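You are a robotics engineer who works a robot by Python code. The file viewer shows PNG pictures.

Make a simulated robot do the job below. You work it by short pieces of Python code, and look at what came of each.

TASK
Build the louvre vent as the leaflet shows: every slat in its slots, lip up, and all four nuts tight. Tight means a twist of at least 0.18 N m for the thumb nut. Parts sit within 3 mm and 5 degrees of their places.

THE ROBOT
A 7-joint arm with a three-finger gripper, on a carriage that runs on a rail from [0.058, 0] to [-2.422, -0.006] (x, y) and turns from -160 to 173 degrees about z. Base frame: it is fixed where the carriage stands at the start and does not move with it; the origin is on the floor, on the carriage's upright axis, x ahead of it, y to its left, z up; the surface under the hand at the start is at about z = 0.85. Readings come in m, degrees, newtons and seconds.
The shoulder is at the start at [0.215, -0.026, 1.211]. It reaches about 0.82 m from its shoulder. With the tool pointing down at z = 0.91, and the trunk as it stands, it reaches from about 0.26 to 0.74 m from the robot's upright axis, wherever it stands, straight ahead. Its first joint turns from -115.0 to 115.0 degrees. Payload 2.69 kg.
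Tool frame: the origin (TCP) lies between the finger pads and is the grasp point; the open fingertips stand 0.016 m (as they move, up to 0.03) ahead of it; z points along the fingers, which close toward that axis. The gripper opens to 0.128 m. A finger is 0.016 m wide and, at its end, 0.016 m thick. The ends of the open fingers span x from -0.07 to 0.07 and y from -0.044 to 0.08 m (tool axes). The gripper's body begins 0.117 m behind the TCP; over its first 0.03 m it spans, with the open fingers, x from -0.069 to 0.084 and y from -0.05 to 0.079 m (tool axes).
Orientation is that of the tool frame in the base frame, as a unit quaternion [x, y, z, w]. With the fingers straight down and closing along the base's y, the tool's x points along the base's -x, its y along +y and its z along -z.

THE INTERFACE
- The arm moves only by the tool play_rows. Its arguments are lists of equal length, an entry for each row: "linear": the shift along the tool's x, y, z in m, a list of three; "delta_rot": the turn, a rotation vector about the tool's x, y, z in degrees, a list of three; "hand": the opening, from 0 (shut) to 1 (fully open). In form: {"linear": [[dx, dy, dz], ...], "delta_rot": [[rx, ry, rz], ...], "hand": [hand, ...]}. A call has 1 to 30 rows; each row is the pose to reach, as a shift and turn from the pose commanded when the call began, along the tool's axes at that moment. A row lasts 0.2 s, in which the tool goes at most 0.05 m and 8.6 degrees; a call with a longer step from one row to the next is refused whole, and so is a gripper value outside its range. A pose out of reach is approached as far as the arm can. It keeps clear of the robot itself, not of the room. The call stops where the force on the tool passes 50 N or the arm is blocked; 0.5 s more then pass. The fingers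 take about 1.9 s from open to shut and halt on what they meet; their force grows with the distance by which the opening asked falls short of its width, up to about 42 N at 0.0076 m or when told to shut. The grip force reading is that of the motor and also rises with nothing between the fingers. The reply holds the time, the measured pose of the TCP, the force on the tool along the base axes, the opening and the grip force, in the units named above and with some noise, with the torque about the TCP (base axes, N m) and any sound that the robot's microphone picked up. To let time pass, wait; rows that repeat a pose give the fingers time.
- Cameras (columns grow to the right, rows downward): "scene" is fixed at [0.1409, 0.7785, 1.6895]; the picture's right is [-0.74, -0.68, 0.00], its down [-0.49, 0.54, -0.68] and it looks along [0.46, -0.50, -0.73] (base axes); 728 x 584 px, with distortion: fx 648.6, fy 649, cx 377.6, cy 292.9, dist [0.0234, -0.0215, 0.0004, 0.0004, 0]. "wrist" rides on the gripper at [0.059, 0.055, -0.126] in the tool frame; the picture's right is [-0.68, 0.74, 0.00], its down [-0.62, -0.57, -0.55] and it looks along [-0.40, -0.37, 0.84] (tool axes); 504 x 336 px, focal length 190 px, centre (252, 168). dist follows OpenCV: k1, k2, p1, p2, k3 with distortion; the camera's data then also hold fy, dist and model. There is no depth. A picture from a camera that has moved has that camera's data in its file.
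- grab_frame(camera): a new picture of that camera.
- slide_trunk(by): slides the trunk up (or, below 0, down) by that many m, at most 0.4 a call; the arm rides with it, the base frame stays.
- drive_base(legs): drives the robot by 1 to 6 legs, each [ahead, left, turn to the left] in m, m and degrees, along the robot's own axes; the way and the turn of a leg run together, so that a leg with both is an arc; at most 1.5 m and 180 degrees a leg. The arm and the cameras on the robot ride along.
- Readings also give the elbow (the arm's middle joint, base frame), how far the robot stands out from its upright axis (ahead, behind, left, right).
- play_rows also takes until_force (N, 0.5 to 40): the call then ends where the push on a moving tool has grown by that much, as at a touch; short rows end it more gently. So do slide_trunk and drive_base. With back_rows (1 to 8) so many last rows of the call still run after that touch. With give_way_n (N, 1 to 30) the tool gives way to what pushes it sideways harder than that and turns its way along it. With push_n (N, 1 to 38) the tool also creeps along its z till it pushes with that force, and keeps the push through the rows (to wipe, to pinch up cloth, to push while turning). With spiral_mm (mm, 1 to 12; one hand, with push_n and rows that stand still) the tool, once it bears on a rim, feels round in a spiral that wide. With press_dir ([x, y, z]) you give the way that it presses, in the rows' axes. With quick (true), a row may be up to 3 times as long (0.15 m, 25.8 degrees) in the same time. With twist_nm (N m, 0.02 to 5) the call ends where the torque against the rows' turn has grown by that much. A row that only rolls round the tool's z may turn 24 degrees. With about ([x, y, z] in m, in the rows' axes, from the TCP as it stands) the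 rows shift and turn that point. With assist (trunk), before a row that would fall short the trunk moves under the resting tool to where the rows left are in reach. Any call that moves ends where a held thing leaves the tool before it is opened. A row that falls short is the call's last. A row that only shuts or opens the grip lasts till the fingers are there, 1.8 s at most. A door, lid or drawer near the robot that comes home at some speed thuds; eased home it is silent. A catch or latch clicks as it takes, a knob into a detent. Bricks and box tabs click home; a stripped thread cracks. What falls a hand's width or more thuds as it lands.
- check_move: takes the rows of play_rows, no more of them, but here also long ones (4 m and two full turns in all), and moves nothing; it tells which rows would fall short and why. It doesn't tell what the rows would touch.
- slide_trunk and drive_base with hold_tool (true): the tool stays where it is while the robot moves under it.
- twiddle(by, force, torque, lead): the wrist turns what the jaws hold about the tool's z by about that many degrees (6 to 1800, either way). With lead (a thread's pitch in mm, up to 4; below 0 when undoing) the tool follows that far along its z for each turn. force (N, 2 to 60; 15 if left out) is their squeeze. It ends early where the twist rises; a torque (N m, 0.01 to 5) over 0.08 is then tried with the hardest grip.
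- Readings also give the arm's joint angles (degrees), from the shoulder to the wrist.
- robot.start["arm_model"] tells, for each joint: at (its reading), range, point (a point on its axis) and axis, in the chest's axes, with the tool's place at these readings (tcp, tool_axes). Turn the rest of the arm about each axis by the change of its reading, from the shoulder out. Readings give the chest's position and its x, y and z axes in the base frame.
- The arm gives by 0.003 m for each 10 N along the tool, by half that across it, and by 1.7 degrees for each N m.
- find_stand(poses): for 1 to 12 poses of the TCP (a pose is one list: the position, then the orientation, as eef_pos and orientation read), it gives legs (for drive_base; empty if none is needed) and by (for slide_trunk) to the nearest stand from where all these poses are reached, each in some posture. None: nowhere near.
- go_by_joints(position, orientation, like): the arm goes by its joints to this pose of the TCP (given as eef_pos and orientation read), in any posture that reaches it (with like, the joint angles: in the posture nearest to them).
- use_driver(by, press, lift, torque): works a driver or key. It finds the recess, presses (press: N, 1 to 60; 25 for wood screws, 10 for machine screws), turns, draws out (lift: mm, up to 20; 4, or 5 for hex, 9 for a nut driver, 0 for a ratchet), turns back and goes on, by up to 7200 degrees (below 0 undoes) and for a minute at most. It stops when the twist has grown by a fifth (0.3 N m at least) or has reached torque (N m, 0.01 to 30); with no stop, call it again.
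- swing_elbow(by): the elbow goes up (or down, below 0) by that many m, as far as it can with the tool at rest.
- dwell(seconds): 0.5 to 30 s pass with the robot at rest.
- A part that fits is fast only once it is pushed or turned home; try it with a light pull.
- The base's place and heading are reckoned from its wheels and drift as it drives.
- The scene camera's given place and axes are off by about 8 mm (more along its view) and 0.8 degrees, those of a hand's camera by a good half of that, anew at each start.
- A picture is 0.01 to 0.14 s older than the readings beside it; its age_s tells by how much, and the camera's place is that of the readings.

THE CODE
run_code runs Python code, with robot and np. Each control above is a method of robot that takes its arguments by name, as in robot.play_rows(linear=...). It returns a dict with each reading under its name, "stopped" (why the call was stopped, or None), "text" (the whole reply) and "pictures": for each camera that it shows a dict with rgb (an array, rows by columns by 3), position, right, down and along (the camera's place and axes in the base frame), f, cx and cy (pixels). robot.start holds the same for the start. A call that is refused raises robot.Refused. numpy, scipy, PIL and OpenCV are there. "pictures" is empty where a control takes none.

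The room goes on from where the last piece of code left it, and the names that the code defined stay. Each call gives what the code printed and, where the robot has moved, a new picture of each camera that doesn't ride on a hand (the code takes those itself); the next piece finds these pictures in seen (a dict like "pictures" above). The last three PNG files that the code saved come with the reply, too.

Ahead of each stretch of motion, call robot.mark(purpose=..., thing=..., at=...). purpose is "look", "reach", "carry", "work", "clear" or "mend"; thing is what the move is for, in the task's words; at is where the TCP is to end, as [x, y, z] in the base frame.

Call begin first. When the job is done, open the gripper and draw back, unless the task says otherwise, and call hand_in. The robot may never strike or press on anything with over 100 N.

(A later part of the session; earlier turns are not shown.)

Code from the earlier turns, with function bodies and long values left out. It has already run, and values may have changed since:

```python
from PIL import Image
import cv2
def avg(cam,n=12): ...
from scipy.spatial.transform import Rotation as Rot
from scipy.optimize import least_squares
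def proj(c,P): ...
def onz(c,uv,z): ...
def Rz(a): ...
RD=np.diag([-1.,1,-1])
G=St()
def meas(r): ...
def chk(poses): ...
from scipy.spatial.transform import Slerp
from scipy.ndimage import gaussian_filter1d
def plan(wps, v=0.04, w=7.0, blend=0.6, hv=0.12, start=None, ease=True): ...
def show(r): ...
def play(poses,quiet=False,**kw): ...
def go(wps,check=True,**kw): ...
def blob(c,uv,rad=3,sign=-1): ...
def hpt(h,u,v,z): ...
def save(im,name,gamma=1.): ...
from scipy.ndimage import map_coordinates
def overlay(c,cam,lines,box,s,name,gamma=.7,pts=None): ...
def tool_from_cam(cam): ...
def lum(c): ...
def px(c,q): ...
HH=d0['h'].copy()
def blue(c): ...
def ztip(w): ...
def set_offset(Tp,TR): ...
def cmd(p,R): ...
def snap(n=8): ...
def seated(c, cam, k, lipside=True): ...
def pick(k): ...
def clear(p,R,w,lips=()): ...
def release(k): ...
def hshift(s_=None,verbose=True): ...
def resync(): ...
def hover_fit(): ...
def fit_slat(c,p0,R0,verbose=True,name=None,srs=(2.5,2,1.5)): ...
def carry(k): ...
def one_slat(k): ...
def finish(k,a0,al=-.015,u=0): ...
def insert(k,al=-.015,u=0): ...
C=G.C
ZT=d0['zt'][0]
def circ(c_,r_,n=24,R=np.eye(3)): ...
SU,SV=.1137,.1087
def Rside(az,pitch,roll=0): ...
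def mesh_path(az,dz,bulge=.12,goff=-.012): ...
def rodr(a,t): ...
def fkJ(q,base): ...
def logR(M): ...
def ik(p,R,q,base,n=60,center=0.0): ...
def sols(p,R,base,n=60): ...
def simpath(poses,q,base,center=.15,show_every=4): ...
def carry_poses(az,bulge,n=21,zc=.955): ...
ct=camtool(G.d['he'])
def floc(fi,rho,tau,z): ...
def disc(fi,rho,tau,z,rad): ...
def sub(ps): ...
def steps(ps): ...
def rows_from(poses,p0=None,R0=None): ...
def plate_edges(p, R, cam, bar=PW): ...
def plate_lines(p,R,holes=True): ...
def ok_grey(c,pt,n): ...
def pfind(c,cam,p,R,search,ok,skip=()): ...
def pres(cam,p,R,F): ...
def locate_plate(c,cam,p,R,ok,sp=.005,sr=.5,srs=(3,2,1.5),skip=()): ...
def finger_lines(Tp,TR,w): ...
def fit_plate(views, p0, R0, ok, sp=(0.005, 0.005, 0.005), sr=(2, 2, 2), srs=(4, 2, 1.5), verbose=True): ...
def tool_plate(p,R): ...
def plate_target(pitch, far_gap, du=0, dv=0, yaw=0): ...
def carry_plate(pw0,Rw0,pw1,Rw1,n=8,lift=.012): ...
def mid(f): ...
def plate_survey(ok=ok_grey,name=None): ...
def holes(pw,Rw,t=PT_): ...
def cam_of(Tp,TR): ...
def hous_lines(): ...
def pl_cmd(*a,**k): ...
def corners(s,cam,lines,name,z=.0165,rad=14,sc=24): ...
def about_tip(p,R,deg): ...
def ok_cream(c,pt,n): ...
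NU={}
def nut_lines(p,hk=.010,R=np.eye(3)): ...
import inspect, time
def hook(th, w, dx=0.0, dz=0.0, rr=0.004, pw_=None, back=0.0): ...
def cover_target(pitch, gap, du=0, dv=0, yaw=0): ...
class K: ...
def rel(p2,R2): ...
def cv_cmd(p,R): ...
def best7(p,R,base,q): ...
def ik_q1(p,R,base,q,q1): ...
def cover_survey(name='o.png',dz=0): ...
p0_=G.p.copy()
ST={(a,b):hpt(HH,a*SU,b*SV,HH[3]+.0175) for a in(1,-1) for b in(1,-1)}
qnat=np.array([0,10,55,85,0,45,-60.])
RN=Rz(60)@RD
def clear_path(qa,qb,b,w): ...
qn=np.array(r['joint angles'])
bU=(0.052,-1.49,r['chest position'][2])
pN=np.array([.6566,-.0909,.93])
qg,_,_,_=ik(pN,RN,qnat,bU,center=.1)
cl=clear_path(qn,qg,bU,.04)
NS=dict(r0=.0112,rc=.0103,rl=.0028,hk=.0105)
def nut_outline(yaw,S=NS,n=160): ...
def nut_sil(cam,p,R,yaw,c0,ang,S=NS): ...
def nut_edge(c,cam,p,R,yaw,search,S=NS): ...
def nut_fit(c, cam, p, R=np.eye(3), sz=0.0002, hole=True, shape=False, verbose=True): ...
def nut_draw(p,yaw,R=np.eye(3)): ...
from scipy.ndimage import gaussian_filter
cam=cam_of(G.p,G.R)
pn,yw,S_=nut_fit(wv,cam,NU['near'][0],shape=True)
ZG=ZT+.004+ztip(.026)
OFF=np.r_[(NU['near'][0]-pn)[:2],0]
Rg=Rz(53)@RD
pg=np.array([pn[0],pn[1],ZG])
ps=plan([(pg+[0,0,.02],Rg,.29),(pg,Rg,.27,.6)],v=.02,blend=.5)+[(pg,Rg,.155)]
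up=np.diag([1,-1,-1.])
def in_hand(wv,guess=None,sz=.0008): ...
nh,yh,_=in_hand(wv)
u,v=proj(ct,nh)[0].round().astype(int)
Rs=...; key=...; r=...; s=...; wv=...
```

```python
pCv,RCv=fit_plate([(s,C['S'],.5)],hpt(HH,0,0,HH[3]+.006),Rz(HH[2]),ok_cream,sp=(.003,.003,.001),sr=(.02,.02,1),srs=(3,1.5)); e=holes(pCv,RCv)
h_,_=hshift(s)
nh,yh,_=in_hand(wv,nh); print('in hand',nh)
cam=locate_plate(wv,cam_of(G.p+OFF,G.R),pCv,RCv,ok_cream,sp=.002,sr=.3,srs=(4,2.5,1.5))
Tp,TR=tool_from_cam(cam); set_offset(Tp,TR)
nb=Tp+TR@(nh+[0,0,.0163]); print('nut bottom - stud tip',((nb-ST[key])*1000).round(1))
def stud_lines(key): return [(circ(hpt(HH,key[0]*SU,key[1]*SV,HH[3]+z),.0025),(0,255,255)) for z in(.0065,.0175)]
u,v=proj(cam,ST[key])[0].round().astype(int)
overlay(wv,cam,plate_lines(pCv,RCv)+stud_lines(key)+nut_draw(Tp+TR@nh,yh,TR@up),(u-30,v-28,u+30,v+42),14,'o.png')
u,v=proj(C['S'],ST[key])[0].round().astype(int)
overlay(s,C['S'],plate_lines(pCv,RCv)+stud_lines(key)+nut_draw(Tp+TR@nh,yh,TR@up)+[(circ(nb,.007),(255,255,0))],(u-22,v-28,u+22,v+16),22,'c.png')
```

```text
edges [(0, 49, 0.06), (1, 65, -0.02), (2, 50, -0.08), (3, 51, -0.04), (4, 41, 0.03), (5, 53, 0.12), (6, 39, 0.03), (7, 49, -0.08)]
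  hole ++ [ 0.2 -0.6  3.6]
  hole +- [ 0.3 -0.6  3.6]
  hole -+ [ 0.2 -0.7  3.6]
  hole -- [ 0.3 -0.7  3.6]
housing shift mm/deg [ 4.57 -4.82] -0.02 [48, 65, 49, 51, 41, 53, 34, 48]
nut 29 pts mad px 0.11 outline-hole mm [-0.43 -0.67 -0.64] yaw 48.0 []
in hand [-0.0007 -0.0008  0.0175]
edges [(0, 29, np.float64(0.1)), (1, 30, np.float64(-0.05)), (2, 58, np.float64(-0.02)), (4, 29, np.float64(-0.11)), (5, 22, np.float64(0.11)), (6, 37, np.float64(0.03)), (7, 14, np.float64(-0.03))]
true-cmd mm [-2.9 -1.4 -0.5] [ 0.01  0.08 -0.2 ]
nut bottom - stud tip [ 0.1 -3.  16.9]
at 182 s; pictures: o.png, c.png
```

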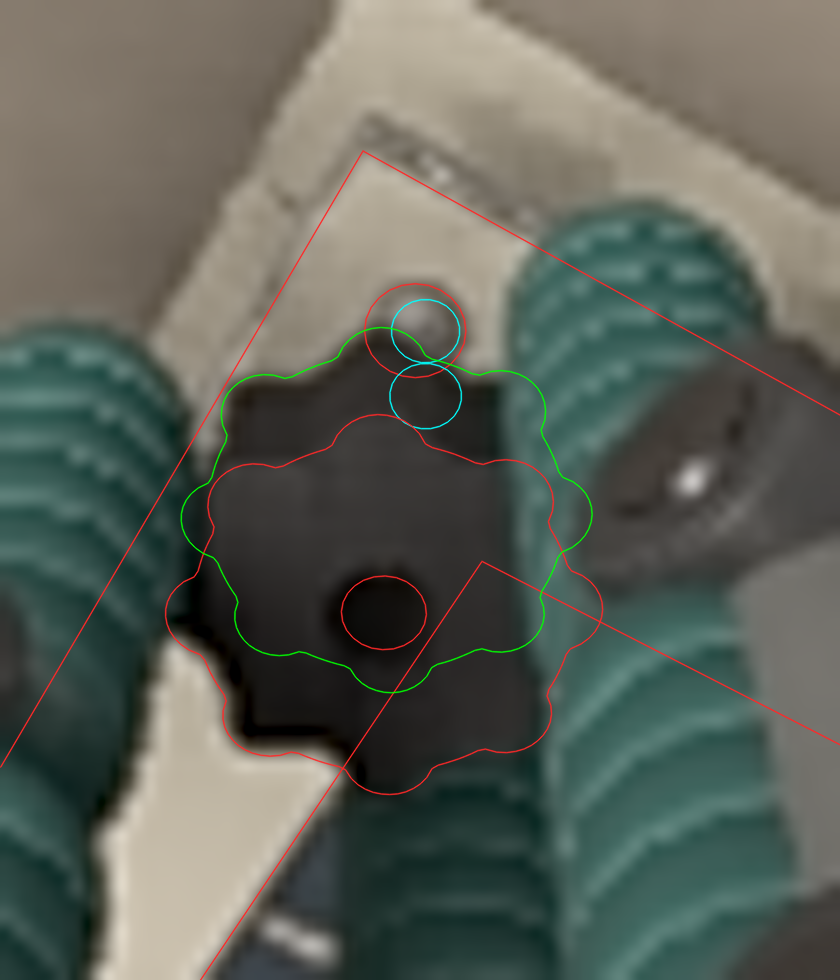

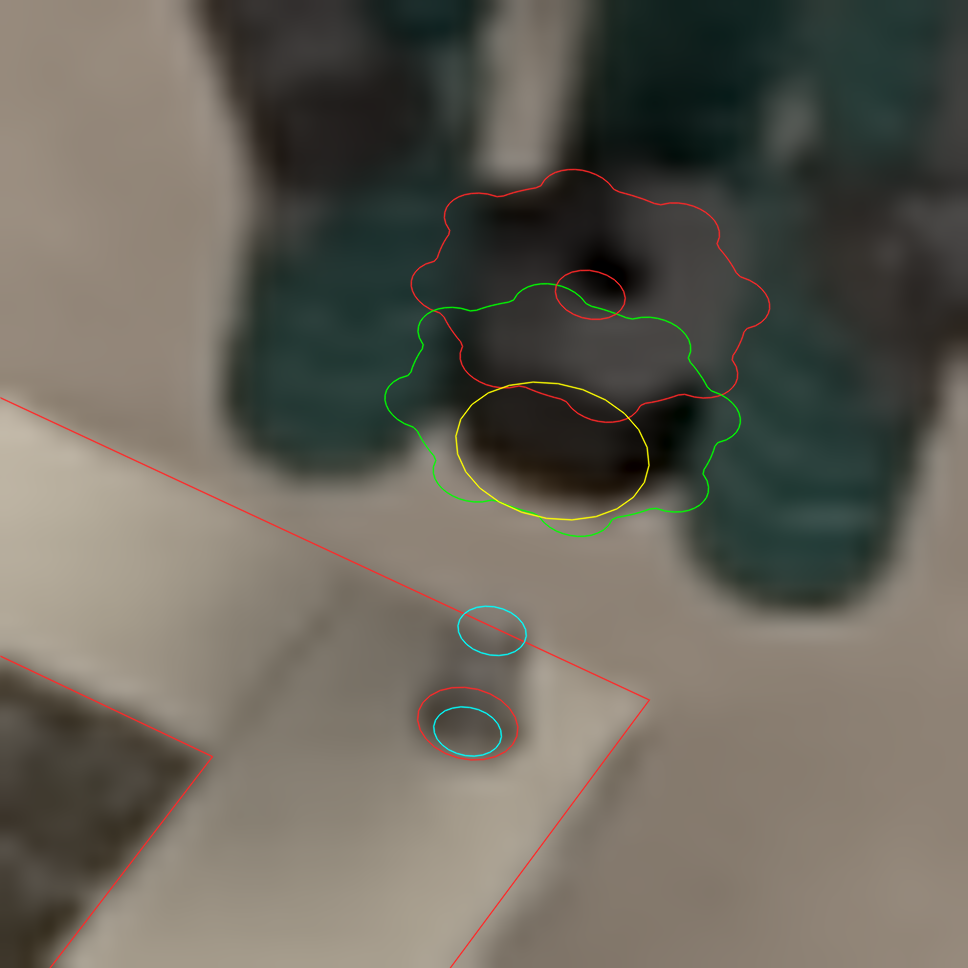

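```python
def hole_px(c,cam,p,rad,win):
    g=gaussian_filter(c['f32'].mean(2),rad/4); g=g-gaussian_filter(c['f32'].mean(2),rad*.75); u,v=proj(cam,p)[0].round().astype(int); W_=g[v-win:v+win+1,u-win:u+win+1]; k=np.unravel_index(W_.argmin(),W_.shape)
    return blob(c,(u-win+k[1],v-win+k[0]),rad=rad)
def cross(obs,p0):
    s_=least_squares(lambda p:np.concatenate([proj(c,p)[0]-uv for c,uv in obs]),p0,x_scale=.001); return s_.x,s_.fun.round(2)
nt=Tp+TR@nh
uw=hole_px(wv,cam,nt,5,3); us=hole_px(s,C['S'],nt,2,2); print(uw-proj(cam,nt)[0],us-proj(C['S'],nt)[0])
n3,res=cross([(cam,uw),(C['S'],us)],nt); print('top',((n3-nt)*1000).round(1),res,'in hand',TR.T@(n3-Tp))
print('bottom - tip',((n3+TR[:,2]*.0163-ST[key])*1000).round(1))
ims=[]
for k_ in((1,1),(-1,1),(1,-1),(-1,-1)):
    u,v=proj(C['S'],ST[k_]-[0,0,.005])[0].round().astype(int)
    im=s['f32'][v-9:v+9,u-9:u+9]; im=cv2.resize(im,None,fx=30,fy=30,interpolation=cv2.INTER_CUBIC); im=np.clip((im-im.min())/(im.max()-im.min())*255,0,255).astype(np.uint8)
    for L in [x[0] for x in stud_lines(k_)]+[circ(pCv+RCv@[k_[0]*SU,k_[1]*SV,0],.0037)]:
        cv2.polylines(im,[(((proj(C['S'],L)-[u-9,v-9]+.5)*30-.5)*8).astype(np.int32)],False,(255,0,0),1,cv2.LINE_AA,3)
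    ims.append(im)
Image.fromarray(np.vstack([np.hstack(ims[:2]),np.hstack(ims[2:])])).save('c.png')
```

```text
[-1.1234  1.1481] [ 0.3822 -1.5908]
top [ 0.3 -0.9  2.5] [-0.03  0.05  0.07  0.09] in hand [ 0.0002 -0.0012  0.015 ]
bottom - tip [ 0.4 -3.9 19.4]
at 182 s; pictures: c.png
```

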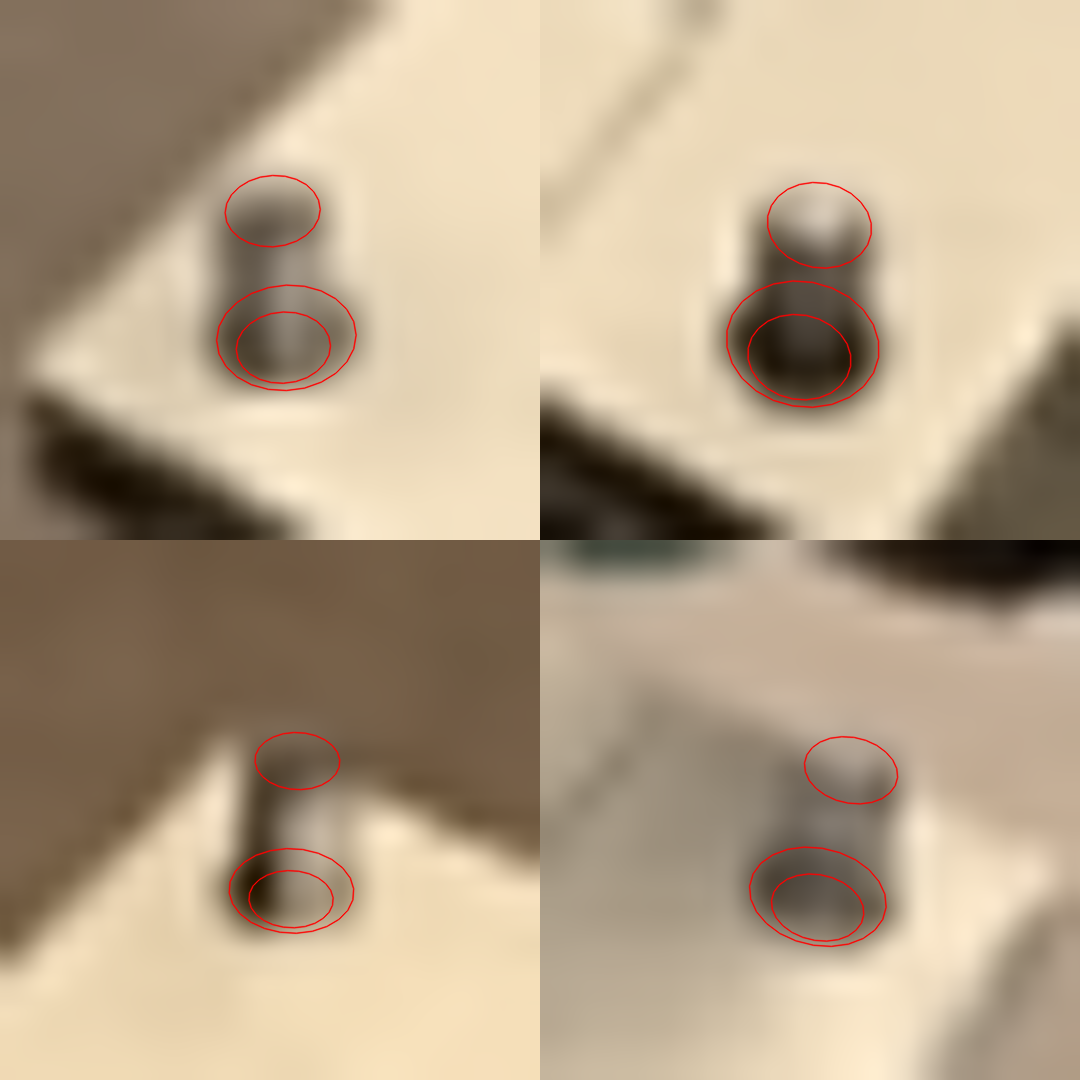

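```python
n0=np.array([-.0005,-.0006,.0169]); d_=n0-ct['position']; nh=n0+d_*(.0156-n0[2])/d_[2]; print(nh)
def nut_cmd(key,gap,R,d=(0,0)):
    return cmd(ST[key]+[d[0],d[1],gap]-R@(nh+[0,0,.0163]),R)
p1,R1=nut_cmd(key,.003,Rs); print((p1-G.p).round(4))
r=go([(np.r_[p1[:2],p1[2]+.005],R1,None),(p1,R1,None)],v=.005,blend=.5)
def nut_survey(key,fit=True):
    time.sleep(.3); wv=snap(12); s=avg('scene',16)
    cam=locate_plate(wv,cam_of(G.p+G.op,G.oR@G.R),pCv,RCv,ok_cream,sp=.0015,sr=.25,srs=(3,2,1.5))
    Tp,TR=tool_from_cam(cam); set_offset(Tp,TR)
    nb=Tp+TR@(nh+[0,0,.0163]); print('nut bottom - stud tip',((nb-ST[key])*1000).round(1),'lean',np.degrees(TR[:2,2]).round(2))
    L=plate_lines(pCv,RCv)+stud_lines(key)+nut_draw(Tp+TR@nh,yh,TR@up)
    u,v=proj(cam,Tp+TR@nh)[0].round().astype(int); overlay(wv,cam,L,(u-30,v-38,u+30,v+22),9,'a.jpg')
    u,v=proj(C['S'],ST[key])[0].round().astype(int); overlay(s,C['S'],L+[(circ(nb,.007),(255,255,0))]+[(l,(255,0,255)) for l in finger_lines(Tp,TR,G.last['grip_width'])[0::3]],(u-18,v-22,u+18,v+14),15,'b.jpg',.6)
    Image.fromarray(np.hstack([np.array(Image.open(f)) for f in('a.jpg','b.jpg')])).save('o.png')
    return Tp,TR,wv,s,cam
def stud_lines(key): return [(circ(hpt(HH,key[0]*SU,key[1]*SV,HH[3]+z),.003),(0,255,255)) for z in(.0065,.0175)]
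Tp,TR,wv,s,cam=nut_survey(key)
```

```text
[ 0.     -0.0001  0.0156]
[ 0.0007  0.0036 -0.0158]
t 183.0 p [0.4483, 0.0764, 0.9492] F [0.2, 0.3, 1.0] T [0.0, 0.02, 0.01] w 0.0247 gf 18.8 q [-12.7, -3.5, -5.9, 143.8, -12.9, 49.0, -78.3] stop None
   | joints allow a turn about the tool's z of: [280.0, -110.0]
   | stops so far: 1
   err mm [-0.1 -0.5 -0.1] deg [-0.08  0.   -0.18]
edges [(0, 30, np.float64(0.13)), (1, 32, np.float64(-0.05)), (2, 56, np.float64(-0.01)), (4, 31, np.float64(-0.1)), (5, 23, np.float64(0.09)), (6, 32, np.float64(-0.0)), (7, 9, np.float64(-0.0))]
true-cmd mm [-2.   0.4  1.1] [ 0.08 -0.11 -0.02]
nut bottom - stud tip [1.  1.9 4.6] lean [0.19 0.07]
at 183 s; pictures: scene, o.png
```

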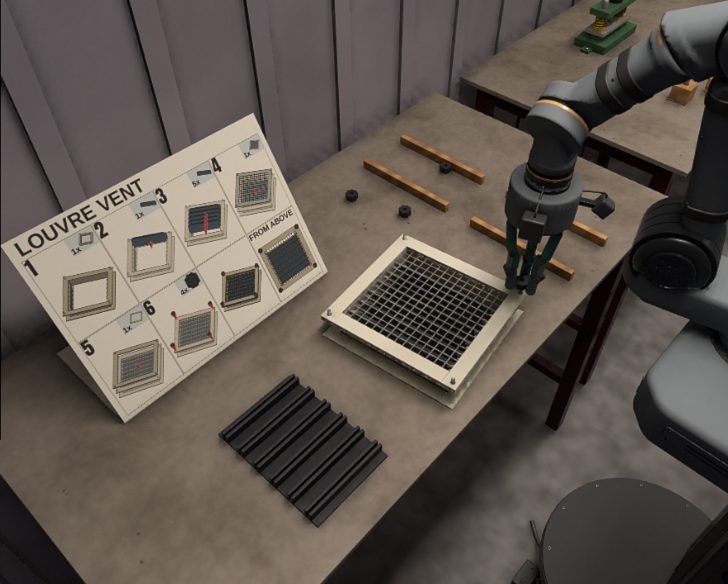

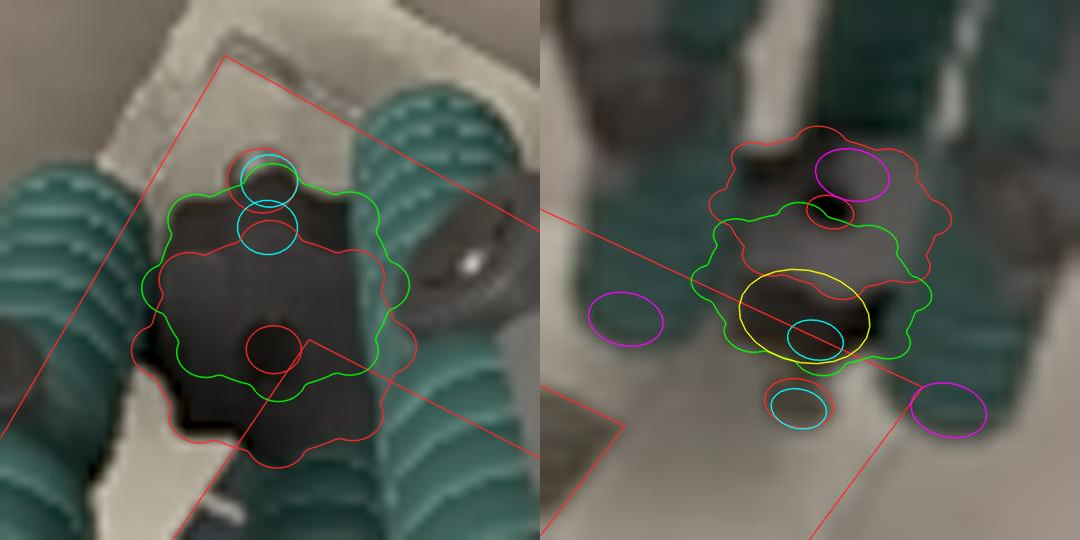

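```python
p1,R1=nut_cmd(key,.001,Rs); print((p1-G.p).round(4))
r=go([(p1,R1,None)],v=.003,blend=.4,until_force=3)
Tp,TR,wv,s,cam=nut_survey(key)
```

```text
[-0.0009 -0.0019 -0.0036]
t 184.0 p [0.4473, 0.0751, 0.9456] F [-0.4, 0.6, -0.3] T [0.03, -0.02, 0.0] w 0.0247 gf 18.6 q [-12.6, -3.4, -5.3, 144.6, -12.4, 47.3, -78.0] stop None
   | joints allow a turn about the tool's z of: [280.0, -110.0]
   | stops so far: 1
   err mm [-0.2  0.1 -0.2] deg [-0.01 -0.18  0.01]
edges [(0, 27, np.float64(0.1)), (1, 32, np.float64(-0.07)), (2, 57, np.float64(-0.01)), (4, 32, np.float64(-0.08)), (5, 25, np.float64(0.14)), (6, 33, np.float64(0.04)), (7, 17, np.float64(-0.01))]
true-cmd mm [-1.4  1.4  0.4] [ 0.13 -0.17  0.08]
nut bottom - stud tip [0.6 1.  0.3] lean [0.06 0.06]
at 184 s; pictures: scene, o.png
```

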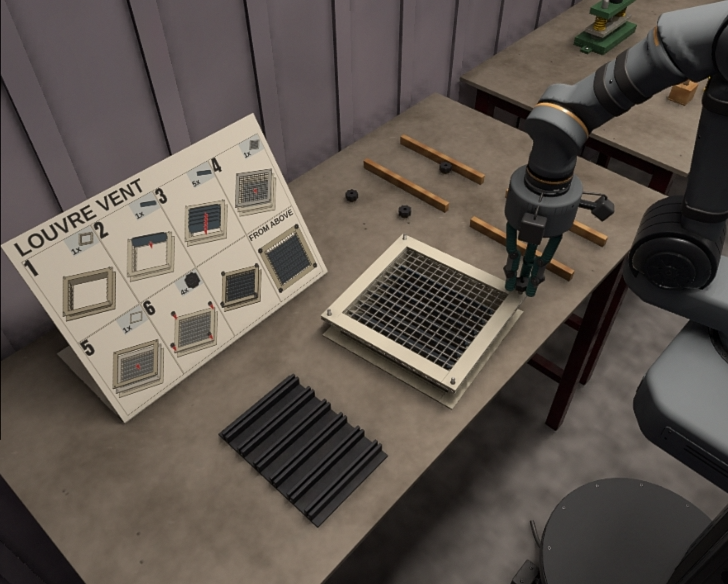

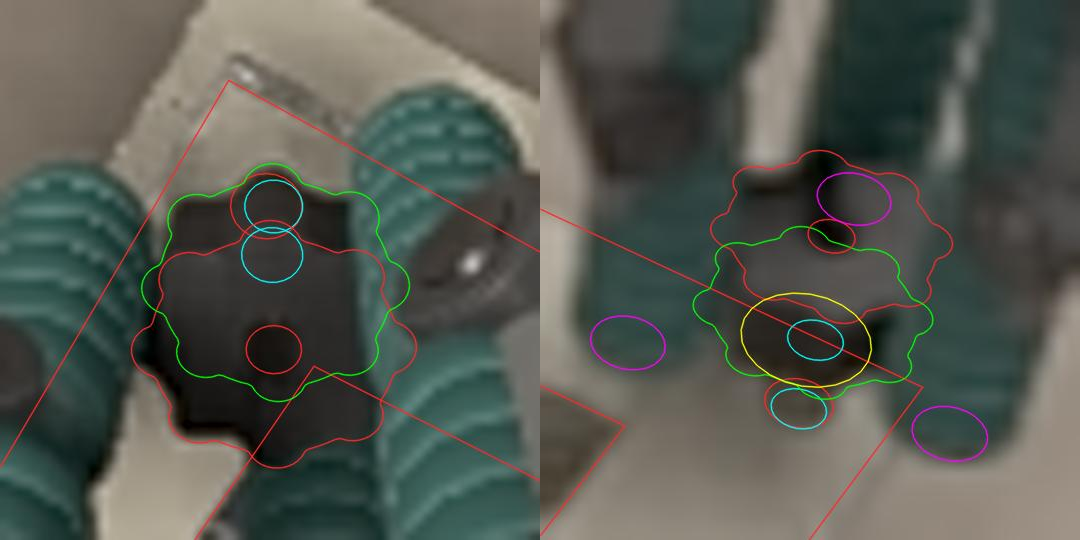

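```python
p1,R1=nut_cmd(key,.0002,Rs,(.0001,.0001)); print((p1-G.p).round(4))
ps=[(p1,R1,G.hand),(p1,R1,G.hand)]+[(p1-[0,0,.001*k],R1,G.hand) for k in range(1,8)]
r=play(ps,until_force=3.)
Tp,TR,wv,s,cam=nut_survey(key)
```

```text
[-0.0005 -0.0008 -0.0001]
t 186.5 p [0.446, 0.0752, 0.9409] F [-0.1, -0.3, 0.6] T [0.02, 0.01, 0.0] w 0.0247 gf 19.7 q [-12.6, -3.3, -4.5, 145.7, -11.7, 45.0, -77.5] stop stopped in row 9: the force on the tool changed by as much as was asked; the commanded pose now lies on the row's line, as far along as the tool got
   | joints allow a turn about the tool's z of: [270.0, -110.0]
   | stops so far: 1
   | stopped in row 9: the force on the tool changed by as much as was asked; the commanded pose now lies on the row's line, as far along as the tool got
   err mm [-1.   1.   2.2] deg [ 0.29 -0.18  0.1 ]
edges [(0, 27, np.float64(0.13)), (1, 33, np.float64(-0.1)), (2, 59, np.float64(-0.03)), (4, 33, np.float64(-0.08)), (5, 24, np.float64(0.15)), (6, 24, np.float64(0.02)), (7, 28, np.float64(-0.03))]
true-cmd mm [-0.4  0.2 -1.3] [-0.01 -0.06  0.17]
nut bottom - stud tip [ 0.1 -0.  -6.3] lean [0.07 0.15]
at 186 s; pictures: scene, o.png
```

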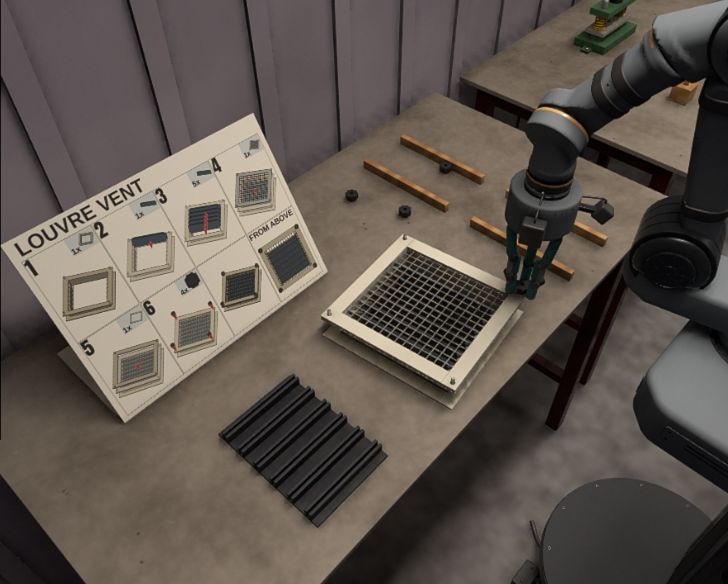

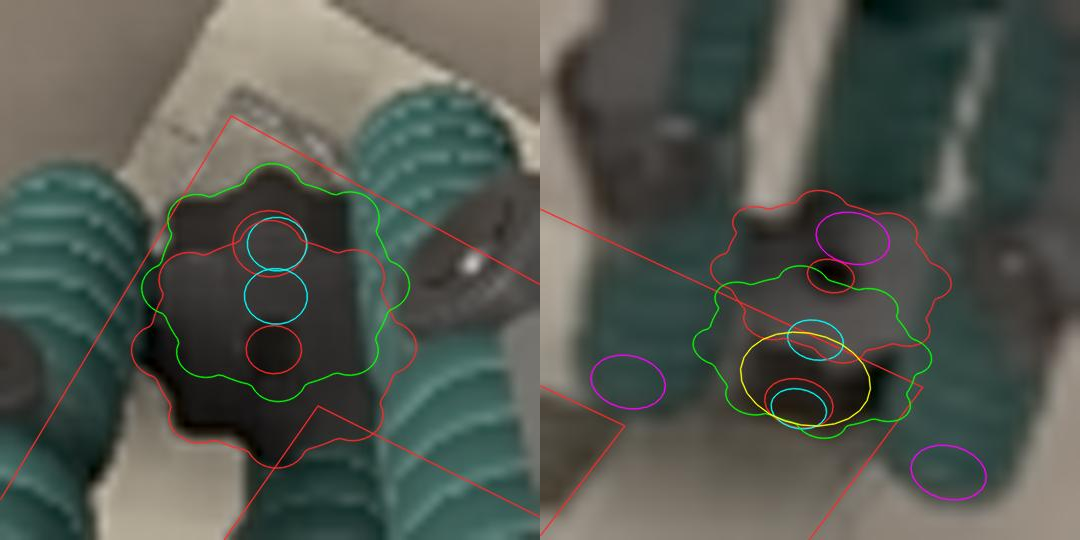

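```python
robot.mark(purpose='work',thing='thumb nut',at=(G.p-[0,0,.0046]).round(4).tolist())
t0=G.last['time_s']
r=robot.twiddle(by=1800,force=15,torque=.27,lead=1.0); G.last=r; print(r['text'])
G.p,G.R=meas(r); G.hand=r['grip_width']/.128
def home_survey(key,name='o.png'):
    time.sleep(.3); wv=snap(12); s=avg('scene',16)
    cam=locate_plate(wv,cam_of(G.p+np.r_[G.op[:2],0],G.R),pCv,RCv,ok_cream,sp=.002,sr=.4,srs=(4,2.5,1.5))
    Tp,TR=tool_from_cam(cam); set_offset(Tp,TR)
    top=np.r_[ST[key][:2],pCv[2]+.0163]
    n1,y1,_=nut_fit(wv,cam,top+[0,0,.001],sz=.002)
    d_=n1-cam['position']; t=((top-cam['position'])[:2]@d_[:2])/(d_[:2]@d_[:2]); n2=cam['position']+t*d_
    print('tool - stud xy',((Tp-ST[key])[:2]*1000).round(1),'tips above cover',((Tp[2]-ztip(G.last['grip_width'])-pCv[2])*1000).round(1),'nut above home (wrist ray)',((n2-top)*1000).round(1),'yaw',np.degrees(y1).round(0))
    L=plate_lines(pCv,RCv)+nut_draw(top,y1)
    u,v=proj(cam,top)[0].round().astype(int); overlay(wv,cam,L,(u-30,v-34,u+30,v+26),9,'a.jpg')
    u,v=proj(C['S'],ST[key])[0].round().astype(int); overlay(s,C['S'],L+[(circ(top-[0,0,.0163],.007),(255,255,0))],(u-18,v-18,u+18,v+18),15,'b.jpg',.6)
    Image.fromarray(np.hstack([np.array(Image.open(f)) for f in('a.jpg','b.jpg')])).save(name)
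    return Tp,TR,wv,s,cam
Tp,TR,wv,s,cam=home_survey(key)
```

```text
time_s: 254.9
eef_pos: [0.4473, 0.0745, 0.9364]
orientation: [0.997, 0.078, -0.002, 0.0]
ft_force: [-0.5, -0.2, -0.2]
mean force: [-0.22, 0.05, -0.07]
wrist_torque: [0.0, -0.01, 0.0]
grip_width: 0.0361
grasp_force: 0.2
joint angles: [-46.1, 53.3, 3.3, 137.4, -12.0, 45.9, 150.5]
elbow: [0.2777, 0.1018, 1.3752]
trunk travel left (down, up): [-0.707, 0.283]
robot x, y, heading: [0.0471, -0.0042, -1.7]
stands out: [0.487, 2.686, 0.22, 0.219]
chest position: [0.0519, -0.0, 1.0898]
chest axes: [[0.9997, -0.0259, 0.0], [0.0259, 0.9997, 0.0], [0.0, 0.0, 1.0]]
stops so far: 1
fingers rolled: 1330.0
strokes: 8
edges [(1, 55, np.float64(-0.11)), (2, 10, np.float64(-0.04)), (3, 56, np.float64(0.02)), (5, 54, np.float64(0.13)), (6, 26, np.float64(0.0)), (7, 47, np.float64(-0.06))]
true-cmd mm [-1.6  0.1  0.4] [-0.07  0.02  0.06]
nut 68 pts mad px 0.12 outline-hole mm [-0.1   0.02 -1.23] yaw 15.0 []
tool - stud xy [ 0.1 -0.8] tips above cover 3.8 nut above home (wrist ray) [-0.2 -0.3  0.6] yaw 15.0
at 255 s; pictures: scene, o.png
```

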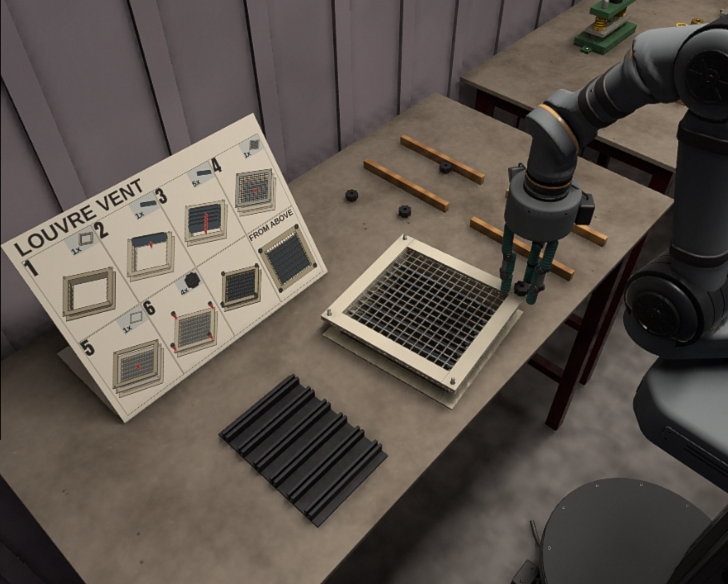

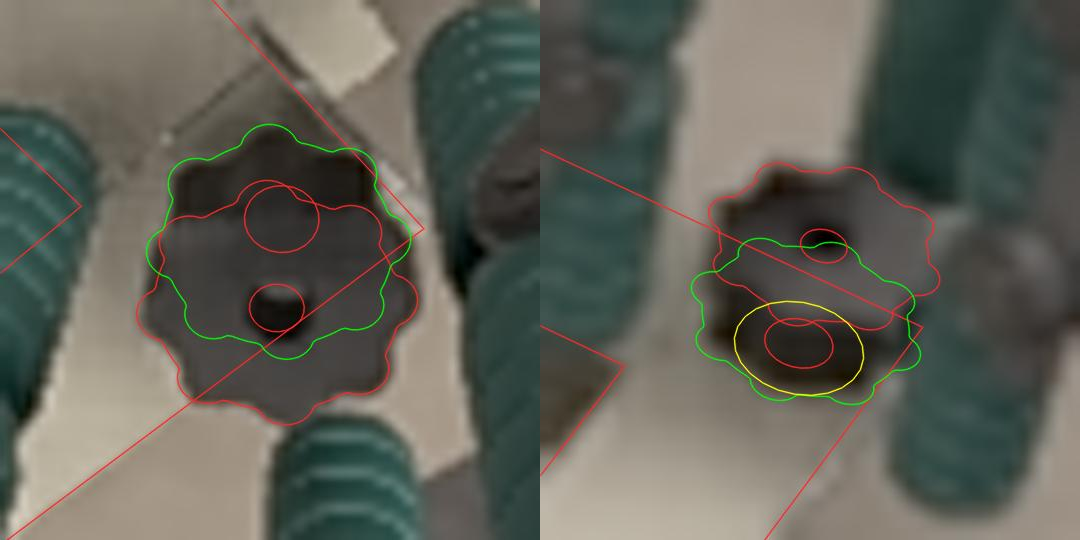

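```python
r=robot.twiddle(by=900,force=15,torque=.27,lead=1.0); G.last=r; print(r['text'])
G.p,G.R=meas(r); G.hand=r['grip_width']/.128
Tp,TR,wv,s,cam=home_survey(key)
```

```text
time_s: 277.1
eef_pos: [0.4464, 0.0748, 0.937]
orientation: [0.767, 0.642, -0.003, -0.001]
ft_force: [0.4, -0.8, 0.6]
mean force: [0.2, 0.36, -0.16]
wrist_torque: [0.01, 0.03, 0.02]
grip_width: 0.0371
grasp_force: 0.0
joint angles: [-36.4, 38.4, 0.3, 141.4, -12.0, 45.0, 85.2]
elbow: [0.2768, 0.0865, 1.3749]
trunk travel left (down, up): [-0.707, 0.283]
robot x, y, heading: [0.0471, -0.0042, -1.7]
stands out: [0.481, 2.686, 0.22, 0.218]
chest position: [0.0519, -0.0, 1.0898]
chest axes: [[0.9997, -0.0259, 0.0], [0.0259, 0.9997, 0.0], [0.0, 0.0, 1.0]]
stops so far: 1
fingers rolled: 134.0
strokes: 3
stopped: the twist at the wrist rose to the torque asked for
edges [(2, 89, np.float64(-0.01)), (3, 55, np.float64(-0.0)), (6, 96, np.float64(-0.01)), (7, 42, np.float64(-0.01))]
true-cmd mm [0.1 1.3 0.7] [-0.19  0.01  0.07]
nut 66 pts mad px 0.15 outline-hole mm [ 0.69  0.24 -0.4 ] yaw 26.0 []
tool - stud xy [0.9 0.7] tips above cover 4.7 nut above home (wrist ray) [ 0.2 -0.2  0.7] yaw 26.0
at 277 s; pictures: scene, o.png
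```

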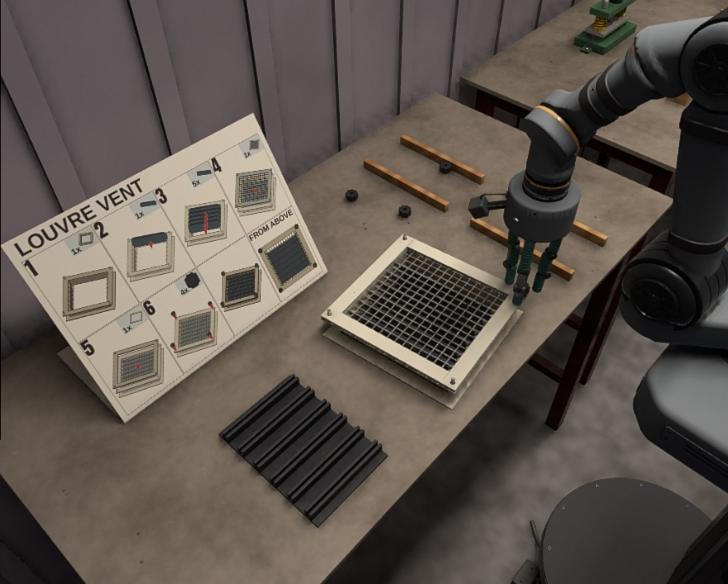

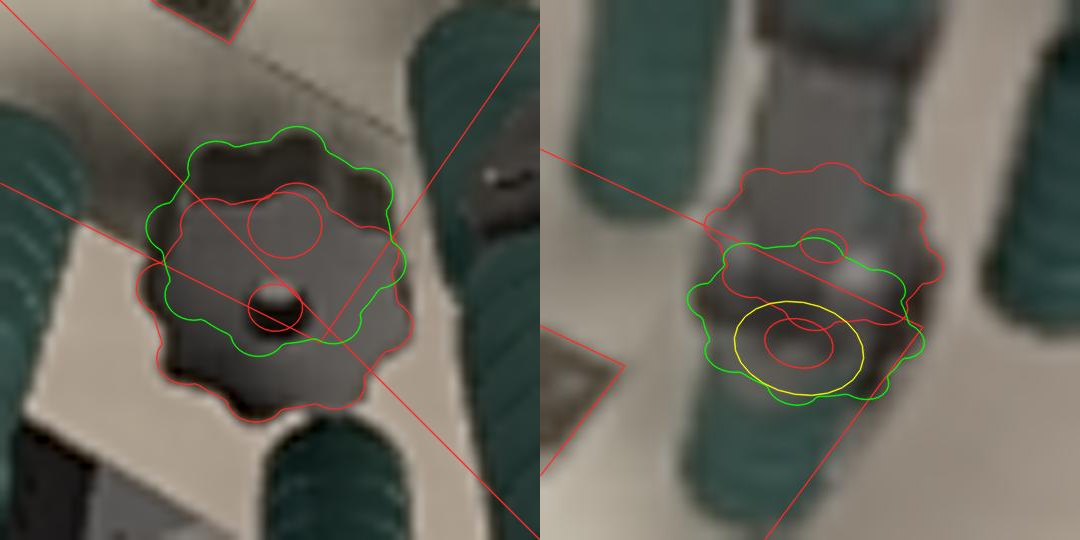

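```python
def yaw_of(R): return np.degrees(np.arctan2((R@RD.T)[1,0],(R@RD.T)[0,0]))
def see_nut(name,guess,off):
    time.sleep(.3); wv=snap(8); cam=cam_of(G.p,G.R)
    pn,yw,_=nut_fit(wv,cam,np.array(guess)-off)
    u,v=proj(cam,pn)[0].round().astype(int); overlay(wv,cam,nut_draw(pn,yw)+[(l,(0,255,255)) for l in finger_lines(G.p,G.R,G.last['grip_width'])[0::3]],(u-55,v-40,u+55,v+70),9,'o.png')
    print(name,pn.round(4),'offset mm',((np.array(guess)-pn)*1000).round(1)); return pn,yw,wv
s=avg('scene',8)
for k in('mid','bat','far'):
    uv=hole_px(s,C['S'],NU[k][0],2,2); print(k,(np.array(onz(C['S'],uv,NU[k][0][2])).ravel()-NU[k][0]).round(4))
OFF=np.array([-.002,.002,0])
pM_=np.r_[NU['mid'][0][:2],.915]-OFF; ps0=yaw_of(G.R); print(ps0)
robot.mark(purpose='clear',thing='thumb nut',at=(G.p+[0,0,.025]).round(4).tolist())
p0_=G.p.copy(); R0_=Rz(ps0)@RD
ps=plan([(p0_+[0,0,.028],R0_,.30,.6),(p0_*.75+pM_*.25+[0,0,.04],Rz(ps0+10)@RD,.31),(pM_+[-.02,0,.025],Rz(-47)@RD,.31),(pM_,Rz(-45)@RD,.31,.5)],v=.04,blend=.7)
print(len(ps),chk(sub(ps)))
robot.mark(purpose='reach',thing='thumb nut',at=np.r_[pM_[:2],ZG].round(4).tolist())
r=play(ps); pn,yw,wv=see_nut('mid',NU['mid'][0],OFF)
```

```text
Traceback (most recent call last):
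  File "code113", line 10, in <module>
    uv=hole_px(s,C['S'],NU[k][0],2,2); print(k,(np.array(onz(C['S'],uv,NU[k][0][2])).ravel()-NU[k][0]).round(4))
                        ~~^^^
KeyError: 'mid'
at 277 s; pictures: none, as the robot has not moved
```

```python
NU['mid']=(np.array([.7509,.0068,.868]),[])
for k in('mid','bat','far'):
    uv=hole_px(s,C['S'],NU[k][0],2,2); print(k,(np.array(onz(C['S'],uv,NU[k][0][2])).ravel()-NU[k][0]).round(4))
OFF=np.array([-.002,.002,0])
pM_=np.r_[NU['mid'][0][:2],.915]-OFF; ps0=yaw_of(G.R); print(ps0)
p0_=G.p.copy(); R0_=Rz(ps0)@RD
ps=plan([(p0_+[0,0,.028],R0_,.30,.6),(p0_*.75+pM_*.25+[0,0,.04],Rz(ps0+10)@RD,.31),(pM_+[-.02,0,.025],Rz(-47)@RD,.31),(pM_,Rz(-45)@RD,.31,.5)],v=.04,blend=.7)
t=chk(sub(ps)); print(len(ps),t); assert 'every row' in t
robot.mark(purpose='reach',thing='thumb nut',at=np.r_[pM_[:2],ZG].round(4).tolist())
r=play(ps); pn,yw,wv=see_nut('mid',NU['mid'][0],OFF)
```

```text
mid [-0.0005  0.0007  0.    ]
bat [0.0005 0.     0.    ]
far [0.0001 0.0005 0.    ]
-100.13897952376134
13 every row is in reach
t 280.1 p [0.755, 0.0041, 0.9142] F [0.3, 0.1, 1.3] T [0.01, -0.02, -0.03] w 0.0397 gf 0.0 q [-7.1, 6.8, 54.1, 53.2, -25.3, 86.4, 19.1] stop None
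   | joints allow a turn about the tool's z of: [170.0, -190.0]
   | stops so far: 1
   err mm [ 2.1 -0.7 -0.8] deg [-0.11  0.04 -0.54]
nut 68 pts mad px 0.11 outline-hole mm [ 0.03 -0.09  0.05] yaw 19.0 []
mid [0.7509 0.0079 0.868 ] offset mm [ 0.  -1.1 -0. ]
at 280 s; pictures: scene, o.png
```

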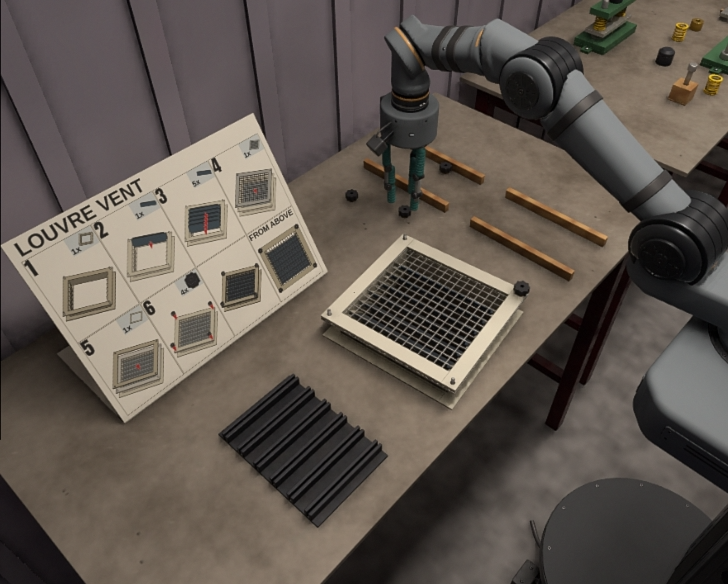

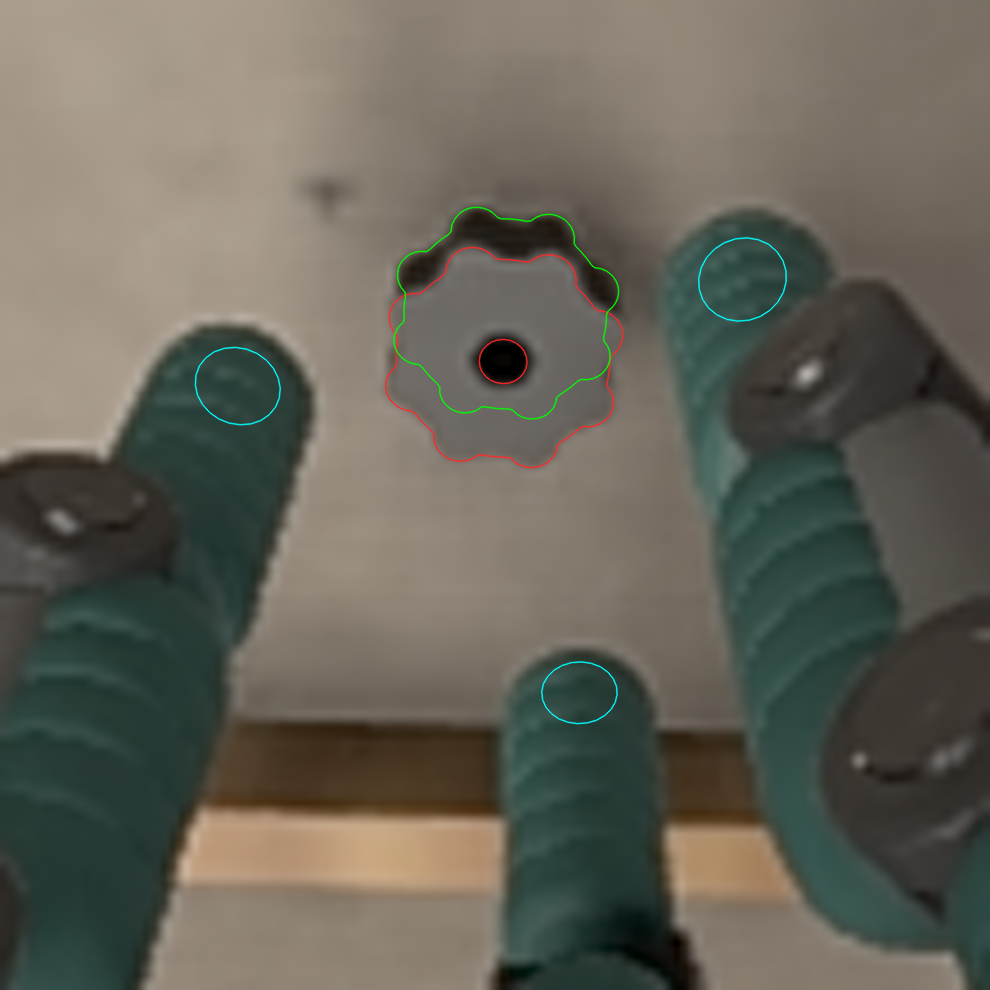

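```python
def grip_nut(pg,Rg,w0=.27):
    robot.mark(purpose='reach',thing='thumb nut',at=pg.round(4).tolist())
    r=play(plan([(pg+[0,0,.016],Rg,.29),(pg,Rg,w0,.6)],v=.016,blend=.5)+[(pg,Rg,.155)])
    return r,held_nut()
def held_nut():
    time.sleep(.2); wv=snap(8); n0,yh,_=in_hand(wv,np.array([0,0,.0165]))
    d_=n0-ct['position']; t=-(ct['position'][:2]@d_[:2])/(d_[:2]@d_[:2]); nh=ct['position']+t*d_
    print('in hand',n0.round(4),'->',nh.round(4))
    u,v=proj(ct,nh)[0].round().astype(int); overlay(wv,ct,nut_draw(nh,yh,up),(u-32,v-32,u+32,v+32),12,'h.png')
    return nh,yh
def carry_nut(key,Rs,off,gap=.005):
    pg,Rg=G.p.copy(),G.R; psv=ST[key]-off+[0,0,gap+.0163+nh[2]]; sl=Slerp([0,1],Rot.from_matrix([Rg,Rs])); Rm=lambda f:sl(f).as_matrix()
    L=np.linalg.norm((psv-pg)[:2]); f1=min(.4,.085/L); zc=.975
    w1=pg*(1-f1)+psv*f1; w1[2]=zc; w2=psv+(pg-psv)*.02/L; w2[2]=zc
    robot.mark(purpose='carry',thing='thumb nut',at=(psv-[0,0,gap+.006]).round(4).tolist())
    return go([(pg+[0,0,.04],Rg,None,.7),(w1,Rm(f1),None),(w2,Rm(1),None),(psv+[0,0,.008],Rs,None,.4),(psv,Rs,None,.15)],v=.04,blend=.7)
pg=np.array([pn[0],pn[1],ZG]); r,(nh,yh)=grip_nut(pg,Rz(-41)@RD)
if .022<r['grip_width']<.028:
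    key=(-1,1); Rs=Rz(-30)@RD; G.op=np.array([-.001,.0,0]); G.oR=np.eye(3)
    r=carry_nut(key,Rs,G.op); Tp,TR,wv,s,cam=nut_survey(key)
```

```text
t 282.2 p [0.751, 0.0068, 0.8842] F [0.1, 0.1, -0.9] T [-0.01, 0.01, 0.01] w 0.0242 gf 19.1 q [-7.8, 7.3, 55.4, 58.0, -22.4, 78.9, 17.8] stop None
   | joints allow a turn about the tool's z of: [170.0, -190.0]
   | stops so far: 1
   err mm [ 0.1 -1.1 -0.9] deg [-0.07  0.15 -0.11]
nut 26 pts mad px 0.11 outline-hole mm [-0.05  0.1  -0.24] yaw 7.0 []
in hand [-0.     -0.0004  0.0167] -> [ 0.0002 -0.0002  0.0162]
t 286.0 p [0.4206, 0.291, 0.9498] F [-0.4, -0.1, -0.6] T [-0.04, 0.03, 0.02] w 0.0242 gf 18.6 q [-46.2, 2.2, 9.1, 125.6, -13.7, 53.1, 58.7] stop None
   | joints allow a turn about the tool's z of: [130.0, -240.0]
   | stops so far: 1
   err mm [ 0.4 -0.2 -1.7] deg [ 0.09  0.33 -0.6 ]
edges [(0, 61, np.float64(0.1)), (1, 83, np.float64(-0.03)), (2, 44, np.float64(0.01)), (3, 21, np.float64(0.07)), (4, 47, np.float64(-0.14)), (5, 63, np.float64(0.04)), (6, 11, np.float64(-0.01)), (7, 14, np.float64(-0.16))]
true-cmd mm [ 0.6  0.3 -2.1] [-0.08  0.2  -0.32]
nut bottom - stud tip [1.3 0.2 2.9] lean [-0.2  -0.08]
at 286 s; pictures: scene, h.png, o.png
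```

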